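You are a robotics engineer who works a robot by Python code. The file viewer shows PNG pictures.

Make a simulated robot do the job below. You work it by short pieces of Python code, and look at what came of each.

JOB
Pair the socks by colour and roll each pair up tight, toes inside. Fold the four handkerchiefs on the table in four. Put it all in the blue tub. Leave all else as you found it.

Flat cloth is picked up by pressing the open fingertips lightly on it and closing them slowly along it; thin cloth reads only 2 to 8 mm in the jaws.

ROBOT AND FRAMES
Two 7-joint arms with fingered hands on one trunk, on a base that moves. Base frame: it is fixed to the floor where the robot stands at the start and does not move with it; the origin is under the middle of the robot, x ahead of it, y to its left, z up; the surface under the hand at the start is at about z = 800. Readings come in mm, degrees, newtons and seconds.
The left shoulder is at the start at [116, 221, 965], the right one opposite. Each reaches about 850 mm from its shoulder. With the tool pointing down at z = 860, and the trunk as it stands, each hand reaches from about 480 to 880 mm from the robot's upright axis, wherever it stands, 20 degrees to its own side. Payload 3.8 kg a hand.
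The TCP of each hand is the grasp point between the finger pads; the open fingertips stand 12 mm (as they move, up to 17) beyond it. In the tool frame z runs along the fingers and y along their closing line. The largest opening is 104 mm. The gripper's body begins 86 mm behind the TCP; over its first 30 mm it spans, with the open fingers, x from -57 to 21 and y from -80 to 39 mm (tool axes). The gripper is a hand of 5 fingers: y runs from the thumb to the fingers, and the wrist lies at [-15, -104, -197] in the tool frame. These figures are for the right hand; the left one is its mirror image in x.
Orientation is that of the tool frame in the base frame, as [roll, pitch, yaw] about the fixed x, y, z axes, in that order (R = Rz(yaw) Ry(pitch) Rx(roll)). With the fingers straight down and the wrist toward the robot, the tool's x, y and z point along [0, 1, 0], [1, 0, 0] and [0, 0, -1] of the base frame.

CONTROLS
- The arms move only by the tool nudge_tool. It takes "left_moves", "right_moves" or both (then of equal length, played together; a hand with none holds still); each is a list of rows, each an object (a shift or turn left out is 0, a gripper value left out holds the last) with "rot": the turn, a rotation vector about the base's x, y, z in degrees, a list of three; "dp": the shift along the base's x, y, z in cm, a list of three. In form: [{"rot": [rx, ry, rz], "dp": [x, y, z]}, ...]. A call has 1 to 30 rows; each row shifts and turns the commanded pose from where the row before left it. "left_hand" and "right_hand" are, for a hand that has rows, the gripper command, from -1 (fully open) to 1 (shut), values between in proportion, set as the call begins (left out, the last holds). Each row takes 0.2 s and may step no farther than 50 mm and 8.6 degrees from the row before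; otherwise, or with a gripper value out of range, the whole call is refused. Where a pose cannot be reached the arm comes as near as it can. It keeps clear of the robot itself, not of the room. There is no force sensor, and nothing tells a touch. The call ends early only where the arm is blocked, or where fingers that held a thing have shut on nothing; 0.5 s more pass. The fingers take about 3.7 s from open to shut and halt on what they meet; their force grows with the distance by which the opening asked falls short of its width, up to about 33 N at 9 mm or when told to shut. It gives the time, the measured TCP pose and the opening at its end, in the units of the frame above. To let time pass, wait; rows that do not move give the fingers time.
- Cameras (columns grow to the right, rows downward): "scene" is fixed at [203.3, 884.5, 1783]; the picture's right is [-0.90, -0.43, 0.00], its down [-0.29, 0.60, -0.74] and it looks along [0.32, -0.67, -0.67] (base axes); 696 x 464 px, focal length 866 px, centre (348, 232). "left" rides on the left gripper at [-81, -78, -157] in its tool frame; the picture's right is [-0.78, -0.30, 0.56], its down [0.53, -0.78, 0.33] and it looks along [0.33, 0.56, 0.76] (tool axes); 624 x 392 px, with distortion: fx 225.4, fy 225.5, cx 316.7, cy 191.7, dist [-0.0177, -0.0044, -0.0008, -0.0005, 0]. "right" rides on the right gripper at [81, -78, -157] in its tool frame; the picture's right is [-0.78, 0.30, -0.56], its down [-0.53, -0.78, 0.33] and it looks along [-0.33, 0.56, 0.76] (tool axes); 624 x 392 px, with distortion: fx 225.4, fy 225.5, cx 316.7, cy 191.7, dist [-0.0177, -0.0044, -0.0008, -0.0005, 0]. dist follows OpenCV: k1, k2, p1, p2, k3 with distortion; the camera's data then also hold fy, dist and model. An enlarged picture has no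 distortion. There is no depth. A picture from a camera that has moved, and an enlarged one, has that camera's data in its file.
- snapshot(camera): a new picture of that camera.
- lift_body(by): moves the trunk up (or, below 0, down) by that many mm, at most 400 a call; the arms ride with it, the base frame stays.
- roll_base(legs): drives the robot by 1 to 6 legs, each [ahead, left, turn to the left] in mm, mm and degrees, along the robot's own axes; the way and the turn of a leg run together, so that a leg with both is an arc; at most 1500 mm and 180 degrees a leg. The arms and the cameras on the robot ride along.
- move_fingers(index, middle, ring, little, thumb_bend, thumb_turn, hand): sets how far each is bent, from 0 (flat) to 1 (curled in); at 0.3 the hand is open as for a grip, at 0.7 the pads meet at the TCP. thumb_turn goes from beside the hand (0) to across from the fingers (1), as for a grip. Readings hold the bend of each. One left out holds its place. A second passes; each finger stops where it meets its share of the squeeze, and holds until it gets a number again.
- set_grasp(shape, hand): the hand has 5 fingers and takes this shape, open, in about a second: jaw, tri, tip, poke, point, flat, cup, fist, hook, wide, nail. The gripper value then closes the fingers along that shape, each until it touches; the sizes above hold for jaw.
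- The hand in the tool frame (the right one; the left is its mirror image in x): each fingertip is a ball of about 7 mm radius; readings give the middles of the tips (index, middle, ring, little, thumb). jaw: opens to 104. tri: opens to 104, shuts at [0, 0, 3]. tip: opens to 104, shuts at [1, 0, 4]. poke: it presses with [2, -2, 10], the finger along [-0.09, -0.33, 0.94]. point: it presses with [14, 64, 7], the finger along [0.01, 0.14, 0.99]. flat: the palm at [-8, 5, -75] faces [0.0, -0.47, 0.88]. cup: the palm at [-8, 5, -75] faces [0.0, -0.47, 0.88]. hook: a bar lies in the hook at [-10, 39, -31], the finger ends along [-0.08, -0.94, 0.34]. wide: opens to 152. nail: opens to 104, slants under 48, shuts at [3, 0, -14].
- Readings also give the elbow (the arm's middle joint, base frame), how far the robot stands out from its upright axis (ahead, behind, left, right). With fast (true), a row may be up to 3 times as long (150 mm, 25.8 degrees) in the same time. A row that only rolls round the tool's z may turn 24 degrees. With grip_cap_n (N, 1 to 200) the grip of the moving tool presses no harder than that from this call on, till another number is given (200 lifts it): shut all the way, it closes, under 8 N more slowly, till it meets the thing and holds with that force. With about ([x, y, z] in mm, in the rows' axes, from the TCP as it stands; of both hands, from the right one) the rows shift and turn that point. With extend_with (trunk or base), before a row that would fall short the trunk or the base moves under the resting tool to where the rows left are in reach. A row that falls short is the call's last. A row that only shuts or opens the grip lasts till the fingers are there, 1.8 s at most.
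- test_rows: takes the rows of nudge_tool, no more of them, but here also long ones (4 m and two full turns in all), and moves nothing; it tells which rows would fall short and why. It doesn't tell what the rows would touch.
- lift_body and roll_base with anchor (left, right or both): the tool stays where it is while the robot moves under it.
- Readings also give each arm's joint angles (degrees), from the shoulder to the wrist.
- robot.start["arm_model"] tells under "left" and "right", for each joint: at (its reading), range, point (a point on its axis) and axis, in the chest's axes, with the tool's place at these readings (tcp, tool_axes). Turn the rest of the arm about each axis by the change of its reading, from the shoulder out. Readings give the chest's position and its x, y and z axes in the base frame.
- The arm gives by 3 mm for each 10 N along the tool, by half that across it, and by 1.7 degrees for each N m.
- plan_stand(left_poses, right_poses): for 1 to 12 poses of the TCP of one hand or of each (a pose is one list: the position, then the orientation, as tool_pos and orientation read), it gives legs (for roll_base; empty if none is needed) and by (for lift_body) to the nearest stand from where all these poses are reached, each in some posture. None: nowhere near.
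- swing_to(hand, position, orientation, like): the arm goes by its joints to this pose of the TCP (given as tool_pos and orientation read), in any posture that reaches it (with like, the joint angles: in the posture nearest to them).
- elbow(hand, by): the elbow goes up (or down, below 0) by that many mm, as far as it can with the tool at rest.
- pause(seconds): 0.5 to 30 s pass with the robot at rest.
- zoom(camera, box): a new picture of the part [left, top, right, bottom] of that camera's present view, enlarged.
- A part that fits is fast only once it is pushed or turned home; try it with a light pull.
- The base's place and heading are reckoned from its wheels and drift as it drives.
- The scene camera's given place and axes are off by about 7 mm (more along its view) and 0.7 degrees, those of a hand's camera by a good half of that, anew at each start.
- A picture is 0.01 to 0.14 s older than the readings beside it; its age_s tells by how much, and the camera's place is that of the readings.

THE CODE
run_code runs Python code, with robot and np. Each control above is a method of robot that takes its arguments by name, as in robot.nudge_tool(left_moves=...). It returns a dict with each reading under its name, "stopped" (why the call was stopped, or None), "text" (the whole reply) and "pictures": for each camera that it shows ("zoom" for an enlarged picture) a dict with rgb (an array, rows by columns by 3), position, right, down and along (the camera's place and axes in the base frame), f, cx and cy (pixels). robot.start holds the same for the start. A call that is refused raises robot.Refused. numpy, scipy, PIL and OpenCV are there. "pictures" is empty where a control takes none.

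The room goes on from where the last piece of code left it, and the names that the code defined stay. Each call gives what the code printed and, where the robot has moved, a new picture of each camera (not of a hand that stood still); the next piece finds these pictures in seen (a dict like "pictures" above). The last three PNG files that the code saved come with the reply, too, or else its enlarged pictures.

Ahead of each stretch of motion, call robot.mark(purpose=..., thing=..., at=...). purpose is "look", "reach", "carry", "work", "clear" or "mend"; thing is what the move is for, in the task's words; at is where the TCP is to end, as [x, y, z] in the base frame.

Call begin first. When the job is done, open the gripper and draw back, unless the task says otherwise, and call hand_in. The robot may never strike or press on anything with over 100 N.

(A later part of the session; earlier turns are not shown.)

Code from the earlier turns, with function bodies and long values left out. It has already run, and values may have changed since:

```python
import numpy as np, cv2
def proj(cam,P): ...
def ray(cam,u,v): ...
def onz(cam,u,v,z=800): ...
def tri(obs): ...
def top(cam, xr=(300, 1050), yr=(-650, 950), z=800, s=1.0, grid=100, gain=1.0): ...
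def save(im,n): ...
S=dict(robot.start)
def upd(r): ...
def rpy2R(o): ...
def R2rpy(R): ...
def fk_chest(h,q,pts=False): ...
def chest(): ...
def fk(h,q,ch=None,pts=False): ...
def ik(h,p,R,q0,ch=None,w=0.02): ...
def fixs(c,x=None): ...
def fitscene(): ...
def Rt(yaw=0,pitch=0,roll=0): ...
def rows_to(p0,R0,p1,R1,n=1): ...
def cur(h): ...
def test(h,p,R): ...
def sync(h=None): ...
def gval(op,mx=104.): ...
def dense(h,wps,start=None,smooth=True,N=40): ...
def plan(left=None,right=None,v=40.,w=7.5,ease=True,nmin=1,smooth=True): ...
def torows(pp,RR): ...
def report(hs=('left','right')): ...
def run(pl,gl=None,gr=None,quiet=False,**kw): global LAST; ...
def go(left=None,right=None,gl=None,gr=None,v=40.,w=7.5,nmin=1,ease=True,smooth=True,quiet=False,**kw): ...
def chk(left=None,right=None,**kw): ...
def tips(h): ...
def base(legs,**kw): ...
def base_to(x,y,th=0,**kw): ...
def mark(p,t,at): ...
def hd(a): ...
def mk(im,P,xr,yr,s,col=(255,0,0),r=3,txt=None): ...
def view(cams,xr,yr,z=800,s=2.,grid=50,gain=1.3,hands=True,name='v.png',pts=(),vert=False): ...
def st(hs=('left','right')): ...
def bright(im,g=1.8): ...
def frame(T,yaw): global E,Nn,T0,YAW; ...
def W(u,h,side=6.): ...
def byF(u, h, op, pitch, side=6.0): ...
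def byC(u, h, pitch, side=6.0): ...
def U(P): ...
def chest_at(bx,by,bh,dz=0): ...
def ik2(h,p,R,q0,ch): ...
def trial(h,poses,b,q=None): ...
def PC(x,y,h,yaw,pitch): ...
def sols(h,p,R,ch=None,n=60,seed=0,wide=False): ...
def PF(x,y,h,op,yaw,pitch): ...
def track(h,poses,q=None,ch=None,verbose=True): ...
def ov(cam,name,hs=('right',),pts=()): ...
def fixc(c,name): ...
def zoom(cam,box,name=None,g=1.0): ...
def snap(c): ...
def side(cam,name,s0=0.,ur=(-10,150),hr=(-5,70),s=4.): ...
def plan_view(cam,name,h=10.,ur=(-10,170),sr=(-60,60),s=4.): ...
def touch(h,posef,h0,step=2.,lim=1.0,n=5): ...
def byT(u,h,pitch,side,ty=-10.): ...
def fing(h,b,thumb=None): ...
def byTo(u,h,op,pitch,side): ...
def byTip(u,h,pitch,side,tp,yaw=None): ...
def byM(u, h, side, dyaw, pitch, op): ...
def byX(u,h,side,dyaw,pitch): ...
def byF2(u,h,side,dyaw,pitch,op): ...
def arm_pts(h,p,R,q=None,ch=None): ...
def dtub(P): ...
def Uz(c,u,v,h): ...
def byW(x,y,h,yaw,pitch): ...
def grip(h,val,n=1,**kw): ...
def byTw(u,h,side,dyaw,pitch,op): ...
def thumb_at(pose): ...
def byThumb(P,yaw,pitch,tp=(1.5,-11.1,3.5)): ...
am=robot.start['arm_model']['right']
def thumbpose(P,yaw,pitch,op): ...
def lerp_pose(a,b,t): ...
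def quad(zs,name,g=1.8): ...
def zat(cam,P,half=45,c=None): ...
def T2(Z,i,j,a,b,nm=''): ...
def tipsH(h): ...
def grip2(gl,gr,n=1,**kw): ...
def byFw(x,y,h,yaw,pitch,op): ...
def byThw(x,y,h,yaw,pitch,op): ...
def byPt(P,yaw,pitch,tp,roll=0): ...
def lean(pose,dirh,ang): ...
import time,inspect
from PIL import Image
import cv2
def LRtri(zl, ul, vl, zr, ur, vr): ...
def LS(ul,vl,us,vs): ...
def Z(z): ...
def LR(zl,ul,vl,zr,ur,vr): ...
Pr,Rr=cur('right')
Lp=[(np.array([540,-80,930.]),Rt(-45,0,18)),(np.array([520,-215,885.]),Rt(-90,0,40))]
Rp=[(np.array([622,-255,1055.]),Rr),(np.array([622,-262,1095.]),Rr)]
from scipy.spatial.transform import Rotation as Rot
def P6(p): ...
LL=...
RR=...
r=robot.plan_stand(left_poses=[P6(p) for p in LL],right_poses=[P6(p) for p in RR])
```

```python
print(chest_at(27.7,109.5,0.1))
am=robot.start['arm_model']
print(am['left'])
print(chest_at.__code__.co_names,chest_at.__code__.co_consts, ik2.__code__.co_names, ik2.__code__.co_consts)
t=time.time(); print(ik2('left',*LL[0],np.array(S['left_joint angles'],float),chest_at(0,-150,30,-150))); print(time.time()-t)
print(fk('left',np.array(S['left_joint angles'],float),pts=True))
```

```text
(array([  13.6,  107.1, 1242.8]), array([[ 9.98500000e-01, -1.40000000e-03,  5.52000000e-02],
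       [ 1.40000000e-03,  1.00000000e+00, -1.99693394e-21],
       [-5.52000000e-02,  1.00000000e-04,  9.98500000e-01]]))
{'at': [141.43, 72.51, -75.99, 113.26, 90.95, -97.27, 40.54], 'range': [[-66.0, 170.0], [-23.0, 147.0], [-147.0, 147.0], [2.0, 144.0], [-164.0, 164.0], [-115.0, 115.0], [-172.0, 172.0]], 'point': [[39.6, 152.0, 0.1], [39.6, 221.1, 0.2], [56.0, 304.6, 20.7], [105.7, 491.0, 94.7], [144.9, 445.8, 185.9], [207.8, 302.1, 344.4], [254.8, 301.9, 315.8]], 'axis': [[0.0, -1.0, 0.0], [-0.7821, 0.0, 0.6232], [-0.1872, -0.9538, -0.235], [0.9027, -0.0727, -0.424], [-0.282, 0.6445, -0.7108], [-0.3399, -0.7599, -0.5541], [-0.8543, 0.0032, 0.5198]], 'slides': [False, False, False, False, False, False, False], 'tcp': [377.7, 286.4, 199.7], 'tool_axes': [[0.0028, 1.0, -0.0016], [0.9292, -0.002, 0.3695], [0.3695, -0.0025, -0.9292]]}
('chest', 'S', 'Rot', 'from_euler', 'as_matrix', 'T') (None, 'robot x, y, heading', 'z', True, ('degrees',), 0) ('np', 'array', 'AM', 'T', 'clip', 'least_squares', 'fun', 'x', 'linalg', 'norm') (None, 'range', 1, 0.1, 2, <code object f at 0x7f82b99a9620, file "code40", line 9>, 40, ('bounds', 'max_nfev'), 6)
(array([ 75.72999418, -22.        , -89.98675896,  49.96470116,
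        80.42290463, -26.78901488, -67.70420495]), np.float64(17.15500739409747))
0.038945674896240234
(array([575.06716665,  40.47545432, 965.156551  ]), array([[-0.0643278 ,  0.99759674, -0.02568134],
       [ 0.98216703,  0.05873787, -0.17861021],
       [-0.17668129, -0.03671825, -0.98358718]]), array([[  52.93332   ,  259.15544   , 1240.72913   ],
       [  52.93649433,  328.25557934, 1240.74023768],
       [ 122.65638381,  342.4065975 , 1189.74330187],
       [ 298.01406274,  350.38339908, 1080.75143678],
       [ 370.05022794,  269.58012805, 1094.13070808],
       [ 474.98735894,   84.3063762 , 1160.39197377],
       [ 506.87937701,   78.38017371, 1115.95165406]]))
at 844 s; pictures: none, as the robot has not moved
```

```python
def xe(y): return 381-0.072*(y-58)
ex=np.array([np.cos(np.radians(4.1)),np.sin(np.radians(4.1)),0]); ey=np.array([-ex[1],ex[0],0]); ez=np.array([0,0,1.])
def TB(u,v,h): # u: from table's front edge inward, v: along edge (y at the edge), h above table
    return np.array([xe(v),v,797.])+u*ex+h*ez
qL0=np.array([60,60,-60,80,40,-60,-20.]); qR0=np.array([90,60,-80,80,90,-90,-60.])
def seqerr(h,poses,ch,q0):
    q=q0.copy(); es=[]; qs=[]
    for p,R in poses:
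        q,e=ik2(h,p,R,q,ch); es.append(e); qs.append(q)
    return np.array(es),qs
def foldposes(vc,hl,hr,rl,rr):
    pts=[(vc+15,320,0,-10),(vc-165,150,0,-10),(vc-10,15,20,-25)]
    L=[(TB(-8,v,h),Rt(hl,pl,rl)) for v,h,pl,pr in pts]; R=[(TB(272,v,h),Rt(hr,pr,rr)) for v,h,pl,pr in pts]
    return L,R
t=time.time(); res=[]
for bx in (-30,10,50):
  for th in (0,15,30):
    for dv in (60,120,180,240,300):
      for dz in (-130,):
        by=-120; ch=chest_at(bx,by,th,dz)
        L,R=foldposes(by+dv,-70,60,0,-10)
        eL,qsL=seqerr('left',L,ch,qL0); eR,qsR=seqerr('right',R,ch,qR0)
        print(bx,th,dv,'L',np.round(eL),[int(q[3]) for q in qsL],[int(q[1]) for q in qsL],'R',np.round(eR),[int(q[3]) for q in qsR])
print(time.time()-t)
```

```text
-30 0 60 L [0. 0. 0.] [106, 101, 117] [45, 22, 59] R [54.  8. 61.] [11, 11, 11]
-30 0 120 L [0. 0. 0.] [108, 109, 117] [54, 33, 68] R [69. 12. 77.] [11, 11, 12]
-30 0 180 L [0. 0. 0.] [107, 115, 115] [63, 44, 75] R [87. 21. 97.] [16, 11, 18]
-30 0 240 L [0. 0. 0.] [104, 118, 110] [70, 54, 80] R [110.  33. 122.] [23, 11, 24]
-30 0 300 L [0. 0. 0.] [99, 120, 104] [77, 66, 88] R [137.  49. 151.] [28, 12, 29]
-30 15 60 L [0. 0. 0.] [93, 88, 104] [26, 4, 39] R [18. 30. 21.] [11, 3, 11]
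-30 15 120 L [0. 0. 0.] [94, 96, 104] [34, 14, 45] R [32. 26. 37.] [11, 3, 11]
-30 15 180 L [0. 0. 0.] [94, 101, 102] [42, 24, 51] R [50. 18. 57.] [11, 3, 11]
-30 15 240 L [0. 0. 0.] [91, 105, 98] [48, 34, 55] R [71.  0. 80.] [11, 31, 10]
-30 15 300 L [0. 0. 0.] [86, 106, 92] [54, 43, 58] R [ 95.   9. 105.] [11, 11, 10]
-30 30 60 L [0. 0. 0.] [78, 74, 90] [6, -13, 19] R [0. 0. 0.] [45, 77, 45]
-30 30 120 L [0. 0. 0.] [79, 82, 89] [14, -3, 25] R [0. 0. 0.] [27, 75, 23]
-30 30 180 L [0. 0. 0.] [78, 87, 87] [20, 5, 29] R [13. 56. 17.] [11, 3, 11]
-30 30 240 L [0. 0. 0.] [74, 90, 82] [26, 14, 32] R [34. 45. 39.] [11, 3, 11]
-30 30 300 L [0. 0. 0.] [68, 91, 75] [30, 22, 35] R [57. 29. 65.] [10, 3, 10]
10 0 60 L [0. 0. 0.] [115, 110, 125] [48, 23, 65] R [31. 18. 36.] [11, 3, 11]
10 0 120 L [0. 0. 0.] [116, 118, 125] [59, 35, 75] R [46.  0. 53.] [12, 40, 15]
10 0 180 L [0. 0. 0.] [115, 124, 123] [69, 47, 84] R [66.  0. 75.] [19, 28, 21]
10 0 240 L [0. 0. 0.] [112, 127, 118] [77, 58, 91] R [ 90.   8. 101.] [26, 11, 27]
10 0 300 L [0. 0. 0.] [106, 129, 111] [84, 71, 96] R [118.  25. 131.] [31, 14, 32]
10 15 60 L [0. 0. 0.] [102, 97, 113] [30, 7, 45] R [0. 0. 0.] [28, 72, 25]
10 15 120 L [0. 0. 0.] [104, 105, 113] [39, 18, 52] R [11. 52. 14.] [11, 3, 11]
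10 15 180 L [0. 0. 0.] [103, 111, 111] [47, 28, 58] R [30. 43. 35.] [11, 3, 11]
10 15 240 L [0. 0. 0.] [100, 114, 107] [54, 38, 62] R [51. 30. 58.] [11, 3, 11]
10 15 300 L [0. 0. 0.] [95, 116, 100] [60, 49, 66] R [76.  0. 84.] [12, 40, 13]
10 30 60 L [0. 0. 0.] [89, 85, 100] [11, -8, 26] R [0. 0. 0.] [62, 89, 62]
10 30 120 L [0. 0. 0.] [90, 93, 100] [20, 1, 32] R [0. 0. 0.] [51, 88, 50]
10 30 180 L [0. 0. 0.] [89, 98, 97] [27, 10, 36] R [0. 0. 0.] [31, 84, 27]
10 30 240 L [0. 0. 0.] [85, 101, 93] [33, 20, 41] R [15. 69. 19.] [11, 3, 11]
10 30 300 L [0. 0. 0.] [80, 102, 86] [37, 28, 43] R [39. 52. 45.] [11, 3, 11]
50 0 60 L [0. 0. 0.] [122, 118, 132] [53, 25, 71] R [ 8.  0. 11.] [11, 64, 11]
50 0 120 L [0. 0. 0.] [123, 126, 132] [64, 37, 82] R [25.  0. 30.] [14, 61, 18]
50 0 180 L [0. 0. 0.] [122, 132, 130] [74, 49, 91] R [46.  0. 54.] [22, 54, 25]
50 0 240 L [0. 0. 0.] [119, 136, 125] [85, 62, 98] R [72.  0. 81.] [29, 43, 31]
50 0 300 L [0. 0. 0.] [113, 137, 118] [83, 63, 103] R [101.   2. 113.] [34, 18, 36]
50 15 60 L [0. 0. 0.] [111, 106, 121] [34, 9, 50] R [0. 0. 0.] [52, 85, 52]
50 15 120 L [0. 0. 0.] [112, 114, 121] [44, 20, 59] R [0. 0. 0.] [36, 82, 33]
50 15 180 L [0. 0. 0.] [111, 120, 119] [53, 32, 66] R [10. 68. 13.] [11, 3, 11]
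50 15 240 L [0. 0. 0.] [108, 124, 115] [61, 43, 71] R [32. 53. 37.] [11, 3, 11]
50 15 300 L [0. 0. 0.] [103, 125, 108] [67, 54, 74] R [58.  0. 65.] [15, 59, 16]
50 30 60 L [0. 0. 0.] [99, 96, 109] [16, -5, 32] R [0. 0. 0.] [75, 100, 76]
50 30 120 L [0. 0. 0.] [100, 103, 109] [25, 5, 38] R [0. 0. 0.] [65, 98, 66]
50 30 180 L [0. 0. 0.] [99, 108, 107] [33, 15, 43] R [0. 0. 0.] [52, 95, 51]
50 30 240 L [0. 0. 0.] [95, 111, 102] [39, 25, 47] R [0. 0. 0.] [25, 89, 18]
50 30 300 L [0. 0. 0.] [90, 112, 95] [44, 34, 50] R [22. 74. 26.] [11, 3, 11]
9.745079278945923
at 844 s; pictures: none, as the robot has not moved
```

```python
qLn=np.array(S['left_joint angles'],float); qRn=np.array(S['right_joint angles'],float)
for dz in (0,-70,-130):
    ch=chest_at(15,-130,0,dz)
    L=[(np.array([510,-215,885.]),Rt(-85,0,40)),(np.array([600,-260,830.]),Rt(-85,0,45)),(np.array([600,-260,830.]),Rt(-70,0,30))]
    R=[(np.array([622,-262,1095.]),Rr),(np.array([650,-240,1130.]),Rt(130,-28,0)),(np.array([660,-250,1130.]),Rt(80,-20,0)),(np.array([660,-270,1130.]),Rt(35,-10,0))]
    eL,qsL=seqerr('left',L,ch,qLn); eR,qsR=seqerr('right',R,ch,qRn)
    print(dz,'L',np.round(eL),[np.round(q).astype(int).tolist() for q in qsL]); print('  R',np.round(eR),[np.round(q).astype(int).tolist() for q in qsR])
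    ch=chest_at(15,-130,28,dz)
    L,R=foldposes(-20,-70,60,0,-10)
    eL,qsL=seqerr('left',L,ch,qL0); eR,qsR=seqerr('right',R,ch,qsR[-1])
    print('  fold L',np.round(eL),[np.round(q).astype(int).tolist() for q in qsL]); print('  fold R',np.round(eR),[np.round(q).astype(int).tolist() for q in qsR])
c=snap('right'); Image.fromarray(bright(c['rgb'],1.6) if False else c['rgb']).resize((1248,784)).save('a.png')
for (u,v) in [(357,48),(380,28),(420,16),(465,22),(443,122),(435,135)]: print([np.round(onz(c,u,v,z)[:2]-[27.7,109.5]) for z in (100,200,300)])
```

```text
0 L [0. 0. 0.] [[67, 25, -94, 99, 23, -40, 1], [63, 7, -92, 64, 22, -25, -7], [63, 1, -86, 57, 35, -36, -6]]
  R [ 0. 13. 13. 26.] [[104, 27, -95, 71, 98, -88, -139], [104, -5, -95, 11, 106, -100, -112], [104, 0, -92, 11, 110, -90, -67], [103, -2, -89, 3, 103, -82, -31]]
  fold L [0. 0. 0.] [[79, 26, -62, 104, 96, -80, -23], [68, 2, -83, 93, 73, -60, -12], [40, 27, -67, 87, 96, -48, -69]]
  fold R [49. 87.  0.] [[103, -2, -91, 3, 97, -82, -32], [85, 18, -87, 3, 105, -77, -55], [74, 12, -93, 28, 81, -57, -17]]
-70 L [0. 0. 0.] [[70, 27, -87, 106, 32, -48, -5], [67, 11, -88, 75, 29, -33, -13], [68, 5, -83, 68, 39, -45, -6]]
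  R [ 0. 24. 24. 16.] [[113, 25, -98, 65, 105, -92, -141], [111, -5, -100, 11, 113, -104, -112], [110, 0, -96, 11, 115, -94, -66], [110, -2, -91, 3, 106, -86, -29]]
  fold L [0. 0. 0.] [[88, 24, -61, 100, 104, -83, -21], [79, 2, -82, 95, 81, -62, -8], [48, 31, -70, 97, 97, -48, -58]]
  fold R [38. 90.  0.] [[109, -1, -92, 3, 98, -86, -31], [93, 18, -89, 3, 104, -84, -53], [81, 20, -93, 45, 80, -64, -9]]
-130 L [0. 0. 0.] [[72, 27, -80, 109, 39, -55, -10], [70, 13, -82, 81, 34, -41, -18], [72, 6, -79, 73, 42, -52, -8]]
  R [ 0. 38. 37.  0.] [[120, 21, -101, 57, 111, -97, -145], [117, -5, -106, 11, 120, -106, -112], [116, 0, -102, 11, 122, -96, -65], [116, 10, -95, 25, 110, -85, -18]]
  fold L [0. 0. 0.] [[97, 22, -60, 94, 110, -86, -20], [89, 2, -81, 95, 90, -62, -6], [57, 35, -72, 103, 100, -48, -50]]
  fold R [0. 0. 0.] [[118, 24, -96, 52, 99, -80, -8], [102, 63, -95, 88, 89, -66, -10], [88, 23, -95, 51, 83, -69, -7]]
[array([  -2., -279.]), array([  49., -296.]), array([  99., -312.])]
[array([-141., -252.]), array([ -77., -271.]), array([ -14., -289.])]
[array([-327., -137.]), array([-246., -167.]), array([-166., -196.])]
[array([-504.,   68.]), array([-407.,   20.]), array([-310.,  -28.])]
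[array([-101.,  346.]), array([-41., 272.]), array([ 19., 198.])]
[array([-20., 359.]), array([ 32., 284.]), array([ 84., 209.])]
at 844 s; pictures: a.png
```

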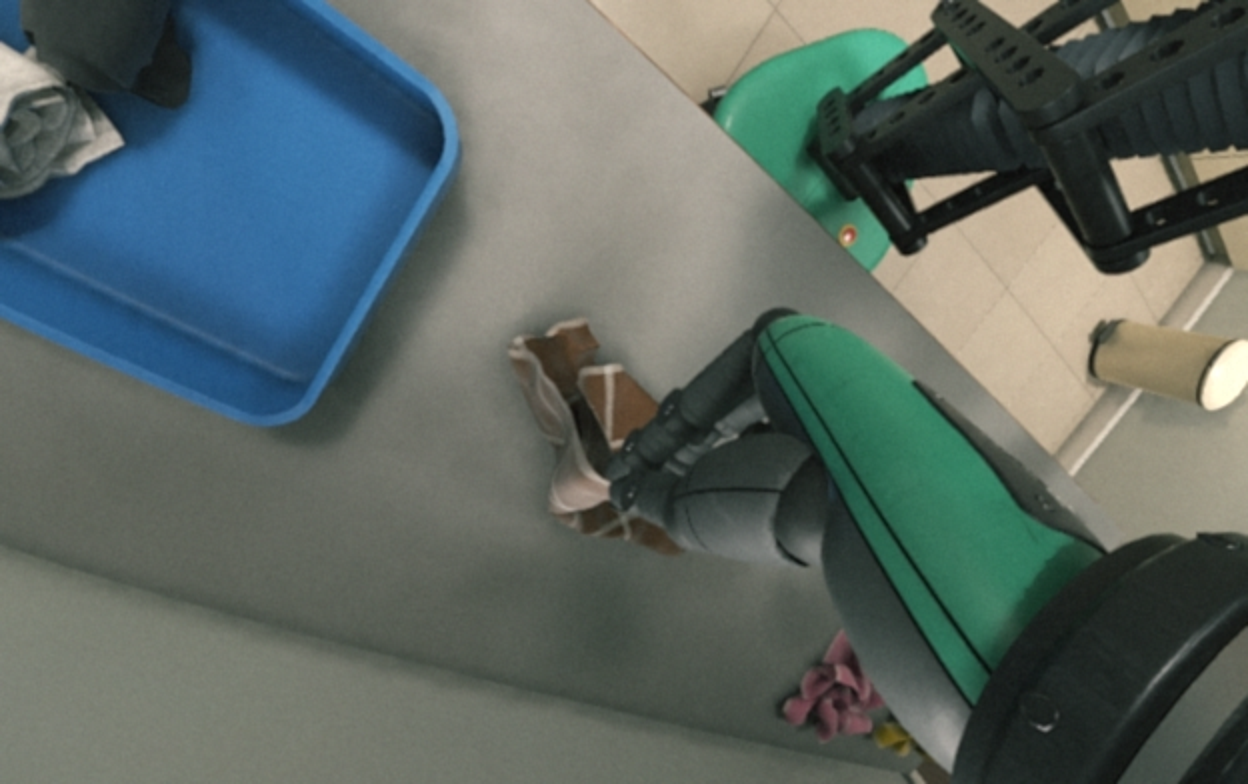

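```python
mark('reach','second corner of the brown handkerchief',[510,-205,895])
Lp=[(np.array([545,38,990.]),Rt(-42,0,16)),(np.array([522,35,1025.]),Rt(-85,0,40))]
if chk(Lp):
    go(left=Lp,v=35,w=8.3)
    base_to(15,-130,0,anchor='right')
    r=robot.lift_body(by=-130,anchor='right'); upd(r); sync(); print(r['stopped'])
report(['left','right']); print(S['robot x, y, heading'],S['chest position'],S['trunk travel left (down, up)'])
```

```text
15 rows: every row is in reach
left fingertips at the last pose, as now bent (base frame): [[523.0, 5.0, 1018.0], [536.0, 6.0, 1029.0], [546.0, 7.0, 1043.0], [550.0, 5.0, 1062.0], [521.0, 66.0, 1023.0]]
left: tcp [ 521.7   34.6 1025.8] err [-0.3 -0.4  0.8] rot [-0.1 -0.2 -0.1] open 44.9 elbow [ 305.  442. 1144.] q [ 70  28 -76 111  40 -56 -13]
base [13.5, -140.3, 0.2] None
None
left: tcp [ 508.1 -216.   896.8] err [0. 0. 0.] rot [0. 0. 0.] open 46.1 elbow [308. 178. 944.] q [ 64  25 -63 119  34 -69 -19]
right: tcp [ 620.8 -259.4 1022.8] err [0. 0. 0.] rot [0. 0. 0.] open 0.0 elbow [ 345. -481. 1139.] q [ 108   29  -77   79   91 -102 -132]
[13.5, -140.3, 0.2] [40.5, -141.8, 1107.7] [-183.0, 273.0]
at 859 s; pictures: scene, right, left
```

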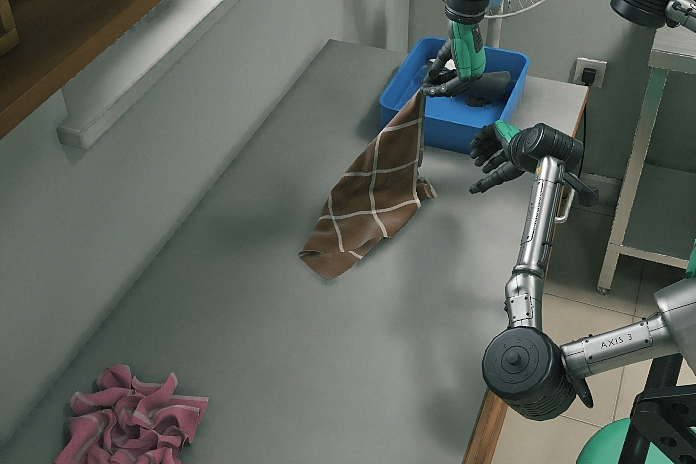

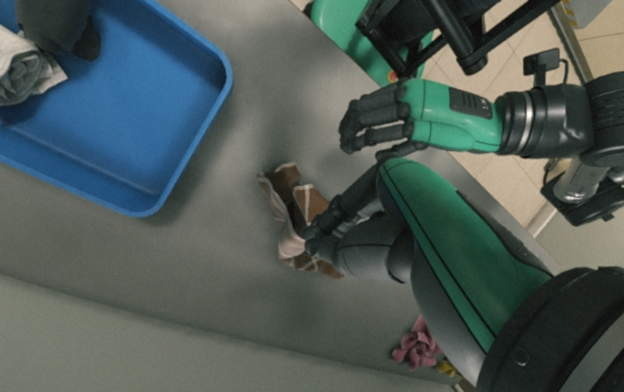

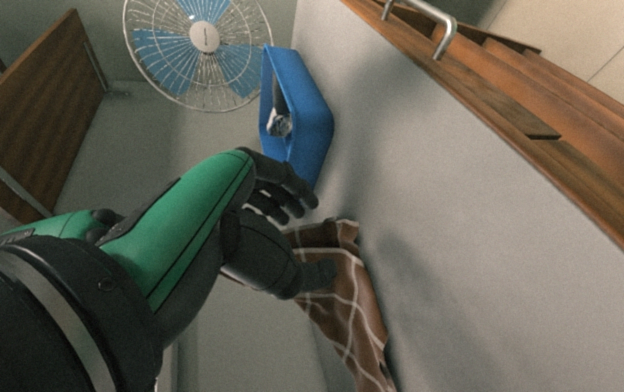

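```python
mark('work','raise the brown handkerchief so its next corner hangs free',[621,-268,1088])
Pr,Rr=cur('right')
go(right=[(Pr+[0,-9,65],Rr)],v=18)
P=np.array([610,-250,840.])
zy=[zat('left',P,90),zat('right',P,80),zat('scene',P,90),zat('left',P+[30,30,50],170)]
quad(zy,'q.png',1.5)
```

```text
right: tcp [ 620.1 -268.7 1085. ] err [-0.7 -0.3 -2.8] rot [-0.   0.1  0. ] open 0.0 elbow [ 342. -472. 1173.] q [ 115   27  -76   73   95 -107 -134]
624 388
at 861 s; pictures: scene, right, q.png
```

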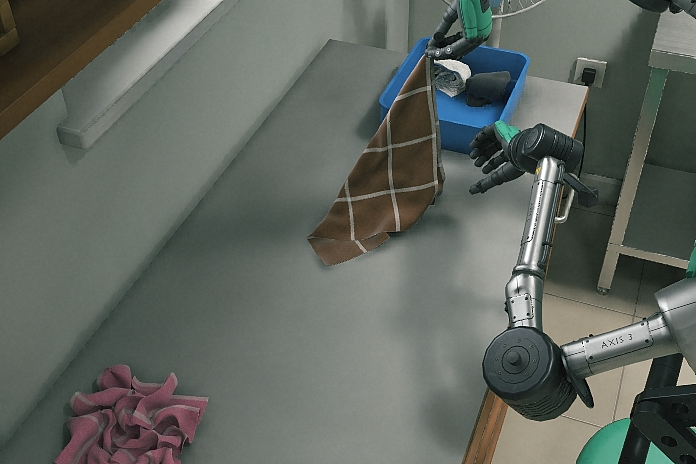

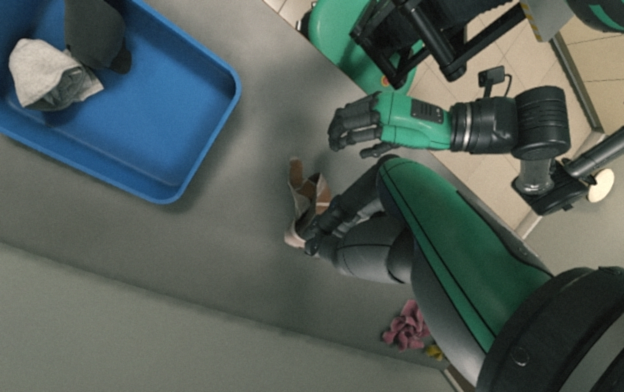

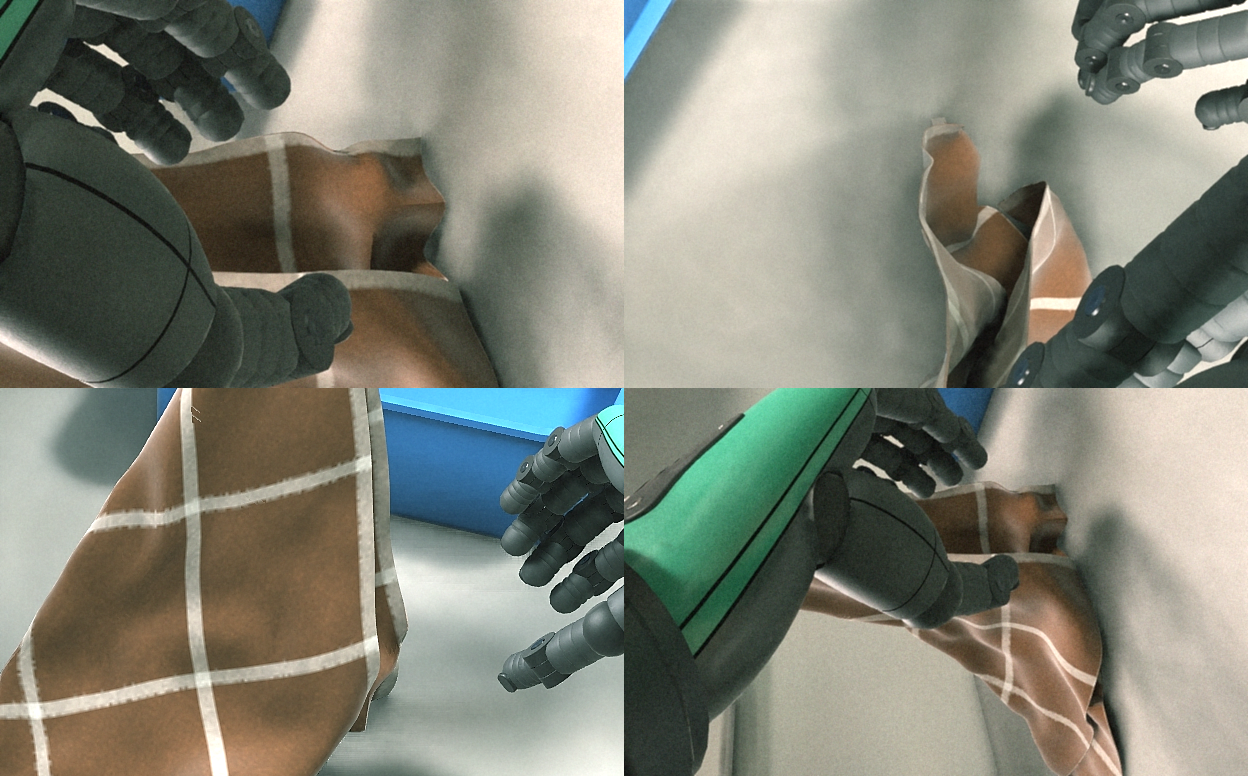

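```python
P=np.array([610,-290,820.])
za=zat('left',P,45); zb=zat('right',P,45)
im=[]
for z in (za,zb):
    z2=dict(z); z2['rgb']=z['rgb'].copy(); im.append(z2)
zc=zat('right',tips('left')[0],40); zd=zat('left',tips('left')[0],30)
for z in (zc,zd):
    z['rgb']=z['rgb'].copy()
    for t in tips('left'):
        p=proj(z,t); cv2.circle(z['rgb'],(int(p[0]),int(p[1])),4,(255,0,0),-1)
quad([za,zb,zc,zd],'q.png',1.6)
print(LR(zy[0],423,137,zy[1],310,117), LR(zy[0],345,150,zy[1],308,160), LR(zy[0],280,133,zy[1],300,135), LR(zy[0],462,290,zy[1],422,182))
```

```text
624 388
(array([ 586., -256.,  795.]), np.float64(0.2)) (array([ 600., -256.,  826.]), np.float64(5.2)) (array([ 593., -269.,  851.]), np.float64(0.7)) (array([ 576., -192.,  812.]), np.float64(1.6))
at 861 s; pictures: q.png
```

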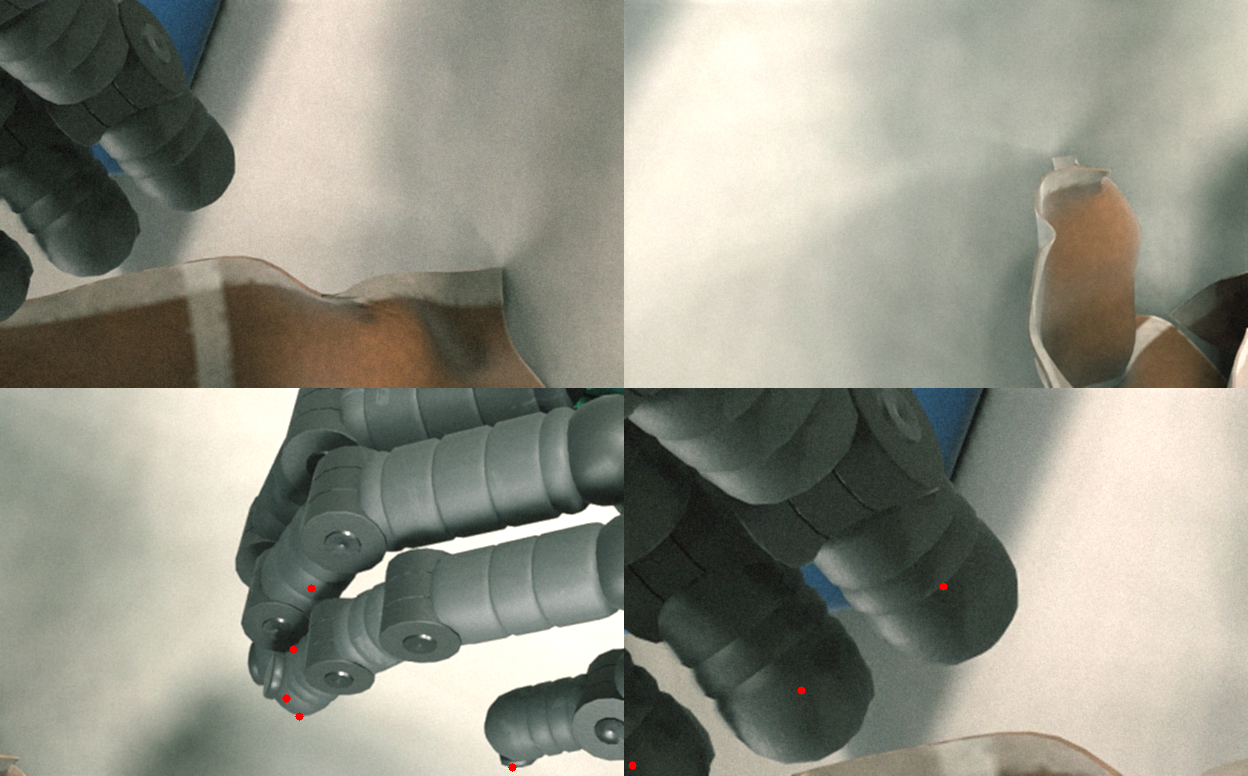

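```python
for (u,v) in [(423,137),(425,160),(445,205),(425,255),(445,280)]: print((u,v),[np.round(onz(zy[0],u,v,z)) for z in (797,805,812)])
for (u,v) in [(310,117),(322,118),(340,127),(355,160),(352,200),(300,135),(308,160),(297,200),(362,207),(422,182)]: print((u,v),[np.round(onz(zy[1],u,v,z)+[3,4,0]) for z in (800,820,850)])
print(zy[0]['position'],zy[1]['position'])
```

```text
(423, 137) [array([ 586., -257.,  797.]), array([ 574., -252.,  805.]), array([ 564., -247.,  812.])]
(425, 160) [array([ 591., -249.,  797.]), array([ 579., -245.,  805.]), array([ 568., -240.,  812.])]
(445, 205) [array([ 590., -229.,  797.]), array([ 578., -225.,  805.]), array([ 567., -222.,  812.])]
(425, 255) [array([ 619., -219.,  797.]), array([ 605., -216.,  805.]), array([ 593., -213.,  812.])]
(445, 280) [array([ 611., -206.,  797.]), array([ 598., -203.,  805.]), array([ 586., -201.,  812.])]
(310, 117) [array([ 584., -263.,  800.]), array([ 584., -267.,  820.]), array([ 583., -274.,  850.])]
(322, 118) [array([ 581., -257.,  800.]), array([ 581., -262.,  820.]), array([ 580., -269.,  850.])]
(340, 127) [array([ 579., -247.,  800.]), array([ 579., -252.,  820.]), array([ 578., -260.,  850.])]
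(355, 160) [array([ 588., -230.,  800.]), array([ 587., -235.,  820.]), array([ 586., -244.,  850.])]
(352, 200) [array([ 606., -217.,  800.]), array([ 605., -224.,  820.]), array([ 602., -233.,  850.])]
(300, 135) [array([ 595., -261.,  800.]), array([ 594., -266.,  820.]), array([ 593., -272.,  850.])]
(308, 160) [array([ 603., -250.,  800.]), array([ 602., -255.,  820.]), array([ 600., -262.,  850.])]
(297, 200) [array([ 624., -241.,  800.]), array([ 621., -247.,  820.]), array([ 618., -255.,  850.])]
(362, 207) [array([ 606., -210.,  800.]), array([ 604., -217.,  820.]), array([ 602., -227.,  850.])]
(422, 182) [array([ 575., -192.,  800.]), array([ 575., -199.,  820.]), array([ 575., -210.,  850.])]
[ 338.73984 -150.20083  960.58664] [ 570.85891 -364.42342 1246.81441]
at 861 s; pictures: none, as the robot has not moved
```

```python
for hd_,rl in [(-35,55),(-40,50),(-45,50),(-35,45)]:
    R_=Rt(hd_,0,rl); a=np.array([np.cos(np.radians(hd_+90)),np.sin(np.radians(hd_+90)),0])
    T=np.array([584,-246,816.])
    Lp=[(np.array([515,-265,870.]),Rt((hd_-85)/2,0,(rl+40)/2)),(T-45*a+[0,0,8],R_),(T,R_)]
    print(hd_,rl,chk(Lp)); print(T+R_@np.array([-81,-78,-157]))
```

```text
10 rows: every row is in reach
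left fingertips at the last pose, as now bent (base frame): [[609.0, -263.0, 807.0], [614.0, -255.0, 821.0], [618.0, -250.0, 837.0], [619.0, -252.0, 856.0], [560.0, -226.0, 812.0]]
-35 55 True
[ 419.69208562 -344.66717036  839.70018492]
9 rows: every row is in reach
left fingertips at the last pose, as now bent (base frame): [[607.0, -266.0, 807.0], [614.0, -257.0, 820.0], [619.0, -251.0, 836.0], [620.0, -252.0, 854.0], [562.0, -224.0, 812.0]]
-40 50 True
[ 413.47387602 -327.87866239  854.86805483]
8 rows: every row is in reach
left fingertips at the last pose, as now bent (base frame): [[605.0, -267.0, 807.0], [613.0, -260.0, 820.0], [618.0, -254.0, 836.0], [619.0, -255.0, 854.0], [564.0, -222.0, 812.0]]
-45 50 True
[ 406.98658377 -312.70475836  854.86805483]
9 rows: every row is in reach
left fingertips at the last pose, as now bent (base frame): [[608.0, -264.0, 807.0], [615.0, -254.0, 819.0], [620.0, -246.0, 834.0], [622.0, -246.0, 853.0], [560.0, -226.0, 812.0]]
-35 45 True
[ 423.57815108 -339.11729372  869.74011537]
at 861 s; pictures: scene
```

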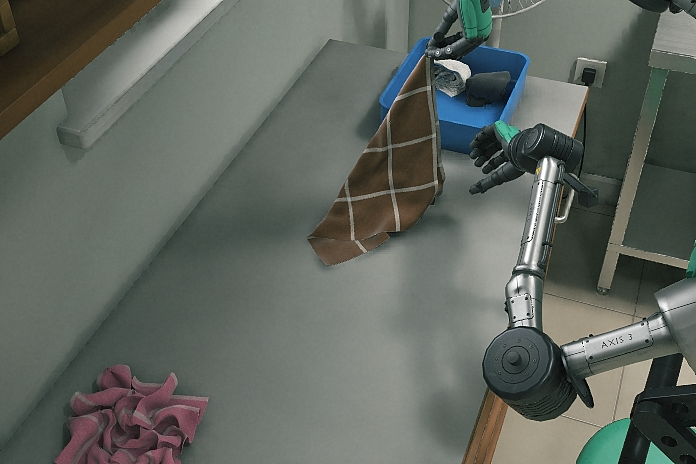

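```python
mark('reach','second corner of the brown handkerchief',[584,-246,819])
hd_,rl=-37,50
R_=Rt(hd_,0,rl); a=np.array([np.cos(np.radians(hd_+90)),np.sin(np.radians(hd_+90)),0]); T=np.array([584,-246,819.])
r=robot.move_fingers(hand='left',index=0.53,middle=0.3,ring=0.25,little=0.25,thumb_bend=0.53); upd(r)
go(left=[(np.array([520,-265,872.]),Rt(-60,0,45)),(T-50*a+[0,0,10],R_),(T-28*a,R_)],v=25,w=7)
print(np.round(tips('left')))
P=np.array([590,-255,818.])
zy=[zat('left',P,45),zat('right',P,45),zat('scene',P,60),zat('left',P+[10,10,30],120)]
quad(zy,'q.png',1.6)
```

```text
left: tcp [ 566.5 -267.3  817. ] err [-0.6  1.1 -2. ] rot [-0.3 -0.   0.4] open 45.5 elbow [333.   5. 973.] q [ 74  -9 -87  75   3 -91  29]
[[ 590. -286.  810.]
 [ 620. -295.  823.]
 [ 630. -294.  840.]
 [ 622. -293.  865.]
 [ 544. -247.  815.]]
624 388
at 865 s; pictures: scene, left, q.png
```

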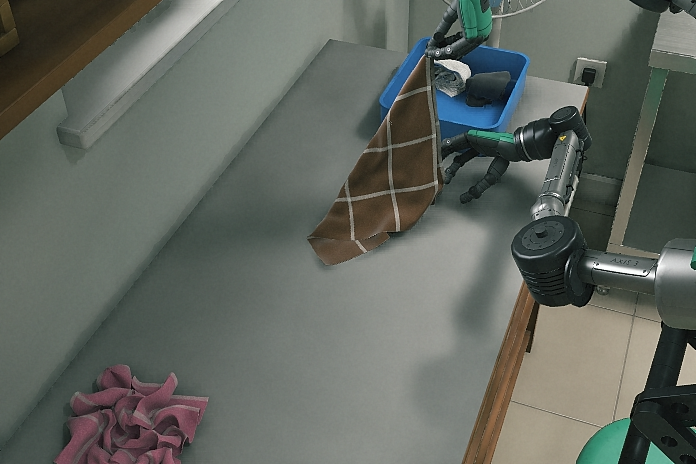

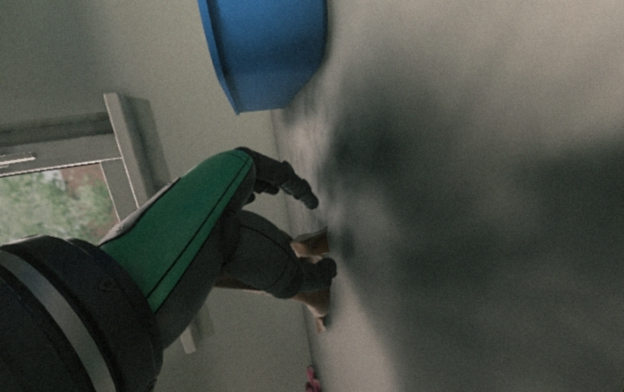

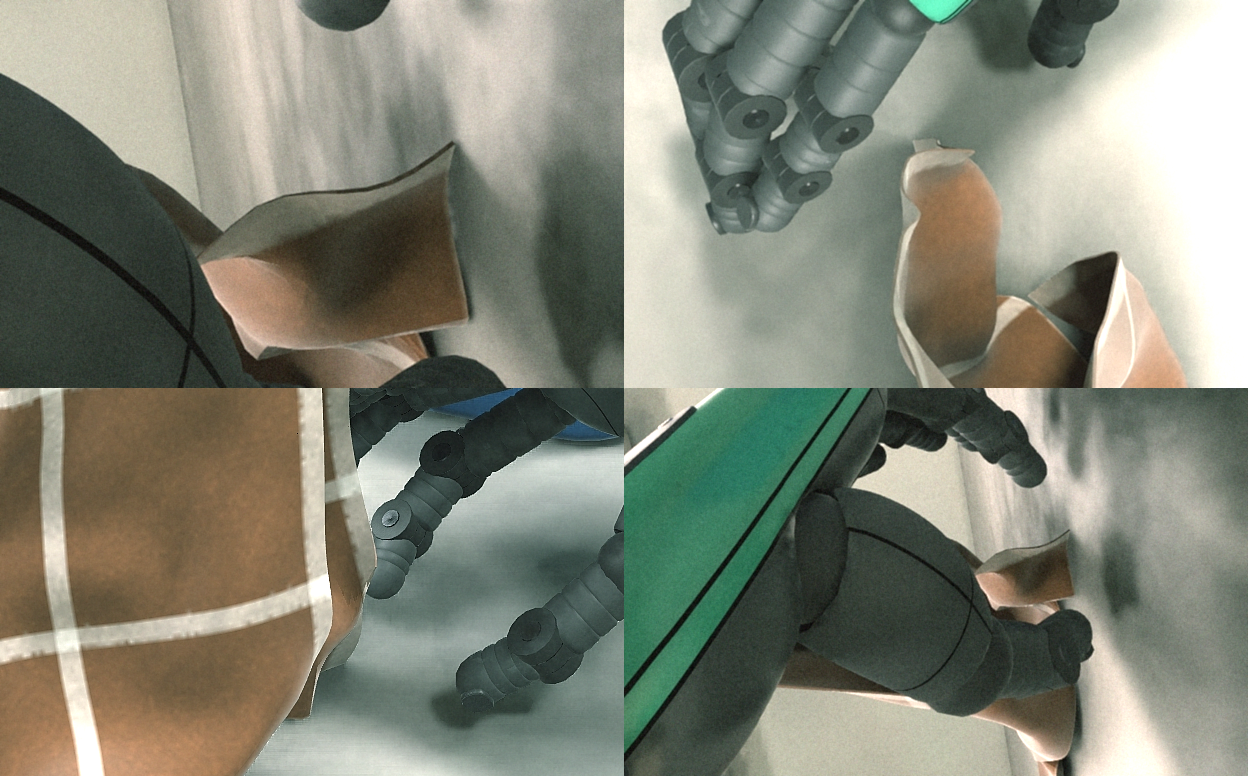

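```python
tp=tri([(zy[0],453,143),(za,503,268)]); print(tp)
print(LR(zy[0],453,143,zy[1],913-624,140))
print('kink',tri([(zy[0],200,258),(za,325,295)]))
print('edge mid',tri([(zy[0],320,190),(za,410,272)]))
Pl,Rl=cur('left'); print(Rl.T@(tp[0]-Pl))
```

```text
(array([ 588.80466972, -258.32660243,  796.86521994]), [np.float64(0.7306922383468494), np.float64(0.7306922383467553)])
(array([ 587., -258.,  796.]), np.float64(0.5))
kink (array([ 582.23445305, -255.12420775,  837.39622739]), [np.float64(1.3689863096417654), np.float64(1.3689863096419939)])
edge mid (array([ 584.93928466, -258.63347294,  818.40944301]), [np.float64(0.1446961346729526), np.float64(0.14469613467269277)])
[-2.17367579 12.47786786 28.68810677]
at 865 s; pictures: none, as the robot has not moved
```

```python
go(left=[(np.array([584.5,-246.5,820.]),R_)],v=14)
r=robot.move_fingers(hand='left',index=0.76,thumb_bend=0.76); upd(r)
print(S['left_bend'],S['left_opening']); print(np.round((tips('left')-cur('left')[0])@cur('left')[1]))
P=np.array([586,-250,815.])
zy=[zat('left',P,35),zat('right',P,45),zat('scene',P,45),zat('left',P+[10,10,30],120)]
quad(zy,'q.png',1.8)
```

```text
left: tcp [ 584.9 -245.7  818. ] err [ 0.4  0.8 -2. ] rot [-0.3  0.1  0.2] open 45.5 elbow [338.  23. 973.] q [ 74  -5 -86  76   4 -89  27]
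[0.69, 0.3, 0.25, 0.26, 0.74, 1.0] 0.0
[[ -6.  11.   1.]
 [ 11.  60.   4.]
 [ 28.  67.  -2.]
 [ 45.  60. -21.]
 [ -2.  -2.   1.]]
624 388
at 867 s; pictures: scene, left, q.png
```

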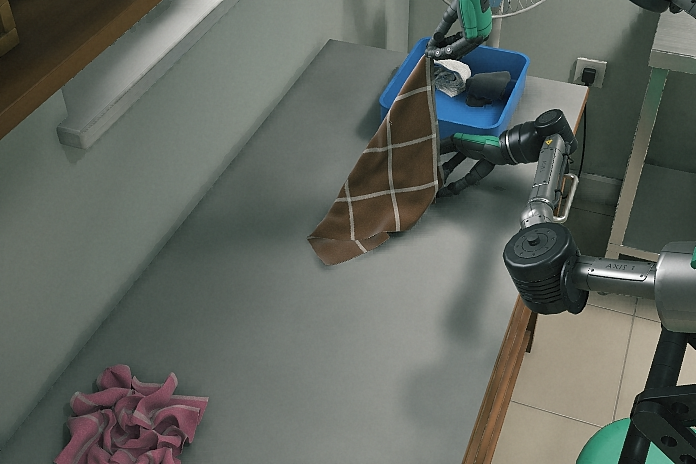

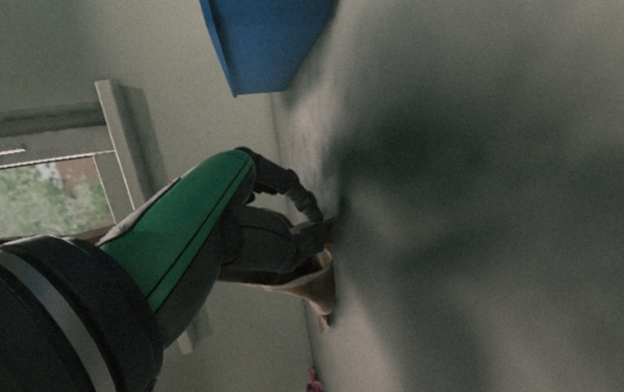

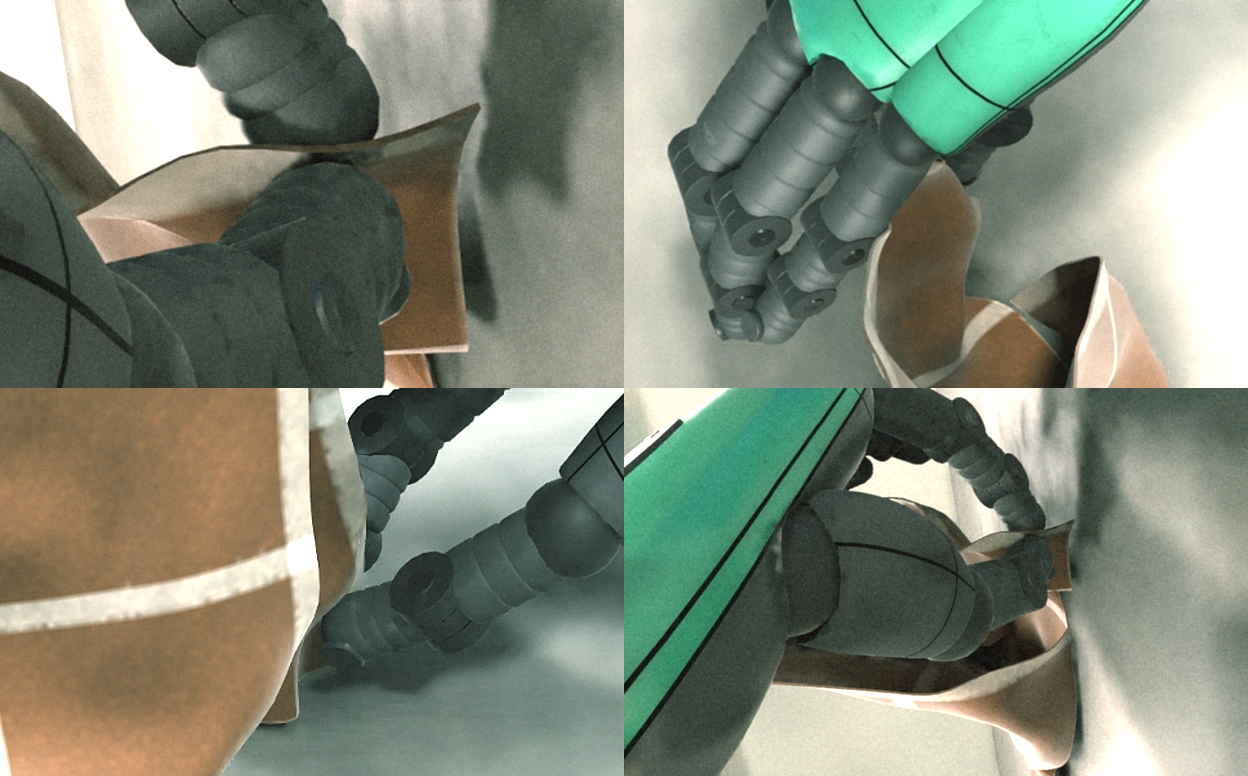

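```python
Pr,Rr=cur('right'); Pl,Rl=cur('left')
def ln(R,dirh,ang): return lean((np.zeros(3),R),dirh,ang)[1]
print(np.round(ln(Rt(182,-28,0),0,14),2)); print(np.round(Rr,2))
Rp=[(np.array([620,-262,1092.]),ln(Rt(150,-28,0),0,14)),(np.array([622,-250,1098.]),ln(Rt(110,-25,8),0,12)),(np.array([640,-232,1110.]),Rt(65,-15,25)),(TB(258,-235,328),Rt(25,0,42))]
Lp=[(np.array([545,-243,850.]),Rt(-40,0,35)),(np.array([470,-240,920.]),Rt(-44,0,10)),(np.array([420,-238,1010.]),Rt(-48,0,-15)),(TB(-4,-235,328),Rt(-50,0,-35))]
for a_,b_ in zip(Lp,Rp): print(np.round(np.linalg.norm(a_[0]-b_[0])))
print(chk(Lp,Rp))
L2=[(TB(-8,-150,250),Rt(-50,0,-35)),(TB(-8,-10,150),Rt(-50,0,-35)),(TB(-8,-175,20),Rt(-50,0,-25))]
R2=[(TB(272,-150,250),Rt(25,0,42)),(TB(272,-10,150),Rt(25,0,42)),(TB(272,-175,15),Rt(25,0,42))]
print(chk(Lp+L2,Rp+R2))
```

```text
[[ 0.03 -0.74  0.67]
 [-1.   -0.03  0.02]
 [ 0.01 -0.67 -0.74]]
[[ 0.03 -0.75  0.67]
 [-1.    0.01  0.06]
 [-0.06 -0.67 -0.74]]
254.0
234.0
242.0
262.0
26 rows: right hand would fall short: row 15, 16, 17, 18, 19 (row 15: the arm is stretched; short by 4.0 mm and 6.0 degrees; another posture of the arm reaches the last pose; with extend_with the robot looks for a place from which the rows are in reach)
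left fingertips at the last pose, as now bent (base frame): [[401.0, -248.0, 1125.0], [441.0, -275.0, 1114.0], [460.0, -270.0, 1109.0], [474.0, -249.0, 1114.0], [395.0, -235.0, 1124.0]]
right fingertips at the last pose, as now bent (base frame): [[660.0, -209.0, 1123.0], [662.0, -221.0, 1112.0], [667.0, -236.0, 1104.0], [678.0, -252.0, 1103.0], [655.0, -217.0, 1119.0]]
False
47 rows: right hand would fall short: row 11, 12, 13, 14, 15, 16, 17, 18, 19 (row 11: the arm is stretched; short by 3.0 mm and 3.0 degrees; another posture of the arm reaches the last pose; with extend_with the robot looks for a place from which the rows are in reach)
left fingertips at the last pose, as now bent (base frame): [[393.0, -188.0, 816.0], [434.0, -215.0, 807.0], [453.0, -209.0, 805.0], [466.0, -189.0, 815.0], [386.0, -176.0, 816.0]]
right fingertips at the last pose, as now bent (base frame): [[670.0, -149.0, 810.0], [672.0, -161.0, 799.0], [677.0, -175.0, 791.0], [688.0, -191.0, 790.0], [664.0, -156.0, 806.0]]
False
at 867 s; pictures: scene
```

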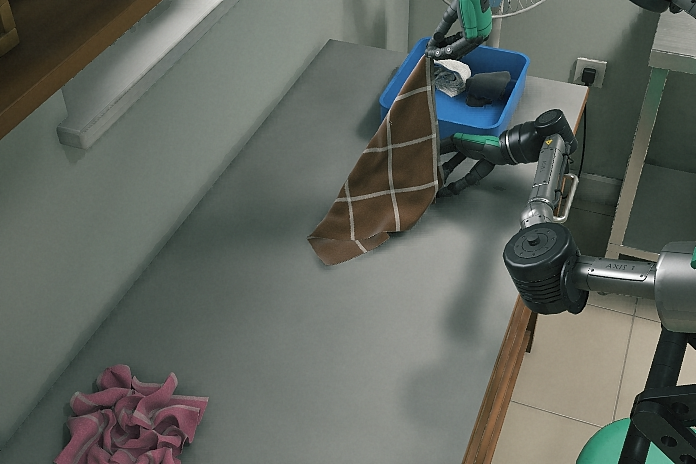

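```python
Rp=[(np.array([610,-262,1092.]),ln(Rt(150,-28,0),0,14)),(np.array([600,-250,1095.]),ln(Rt(105,-22,0),0,14)),(np.array([615,-235,1105.]),Rt(55,-8,5)),(TB(258,-235,328),Rt(22,0,38))]
Lp=[(np.array([540,-243,850.]),Rt(-40,0,35)),(np.array([460,-240,915.]),Rt(-44,0,10)),(np.array([410,-238,1000.]),Rt(-48,0,-15)),(TB(-4,-235,328),Rt(-50,0,-35))]
for a_,b_ in zip(Lp,Rp): print(np.round(np.linalg.norm(a_[0]-b_[0])))
ok=chk(Lp,Rp)
if ok:
    mark('work','spread the brown handkerchief between both hands',list(Lp[-1][0]))
    go(left=Lp,right=Rp,v=30,w=7.5)
    P=np.array([530,-225,980.])
    zy=[zat('scene',P,220),zat('left',cur('left')[0],70),zat('right',cur('right')[0],70),zat('scene',P+[0,0,-130],200)]
    quad(zy,'q.png',1.4)
```

```text
253.0
228.0
230.0
262.0
26 rows: every row is in reach
left fingertips at the last pose, as now bent (base frame): [[401.0, -248.0, 1125.0], [442.0, -276.0, 1114.0], [460.0, -271.0, 1109.0], [474.0, -249.0, 1114.0], [395.0, -235.0, 1124.0]]
right fingertips at the last pose, as now bent (base frame): [[661.0, -210.0, 1122.0], [663.0, -223.0, 1113.0], [667.0, -238.0, 1105.0], [677.0, -255.0, 1106.0], [655.0, -217.0, 1119.0]]
left: tcp [ 398.  -234.9 1123.4] err [-0.1  0.4 -1.6] rot [0.2 0.3 0.1] open 0.0 elbow [ 359.  122. 1022.] q [ 81  12 -36 107  85 -94  44]
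right: tcp [ 658.8 -217.2 1122.4] err [-0.6 -0.6 -2.6] rot [ 0.  -0.   0.1] open 0.0 elbow [ 336. -500. 1134.] q [106  33 -67  64 108 -71  22]
624 388
at 874 s; pictures: scene, right, left, q.png
```

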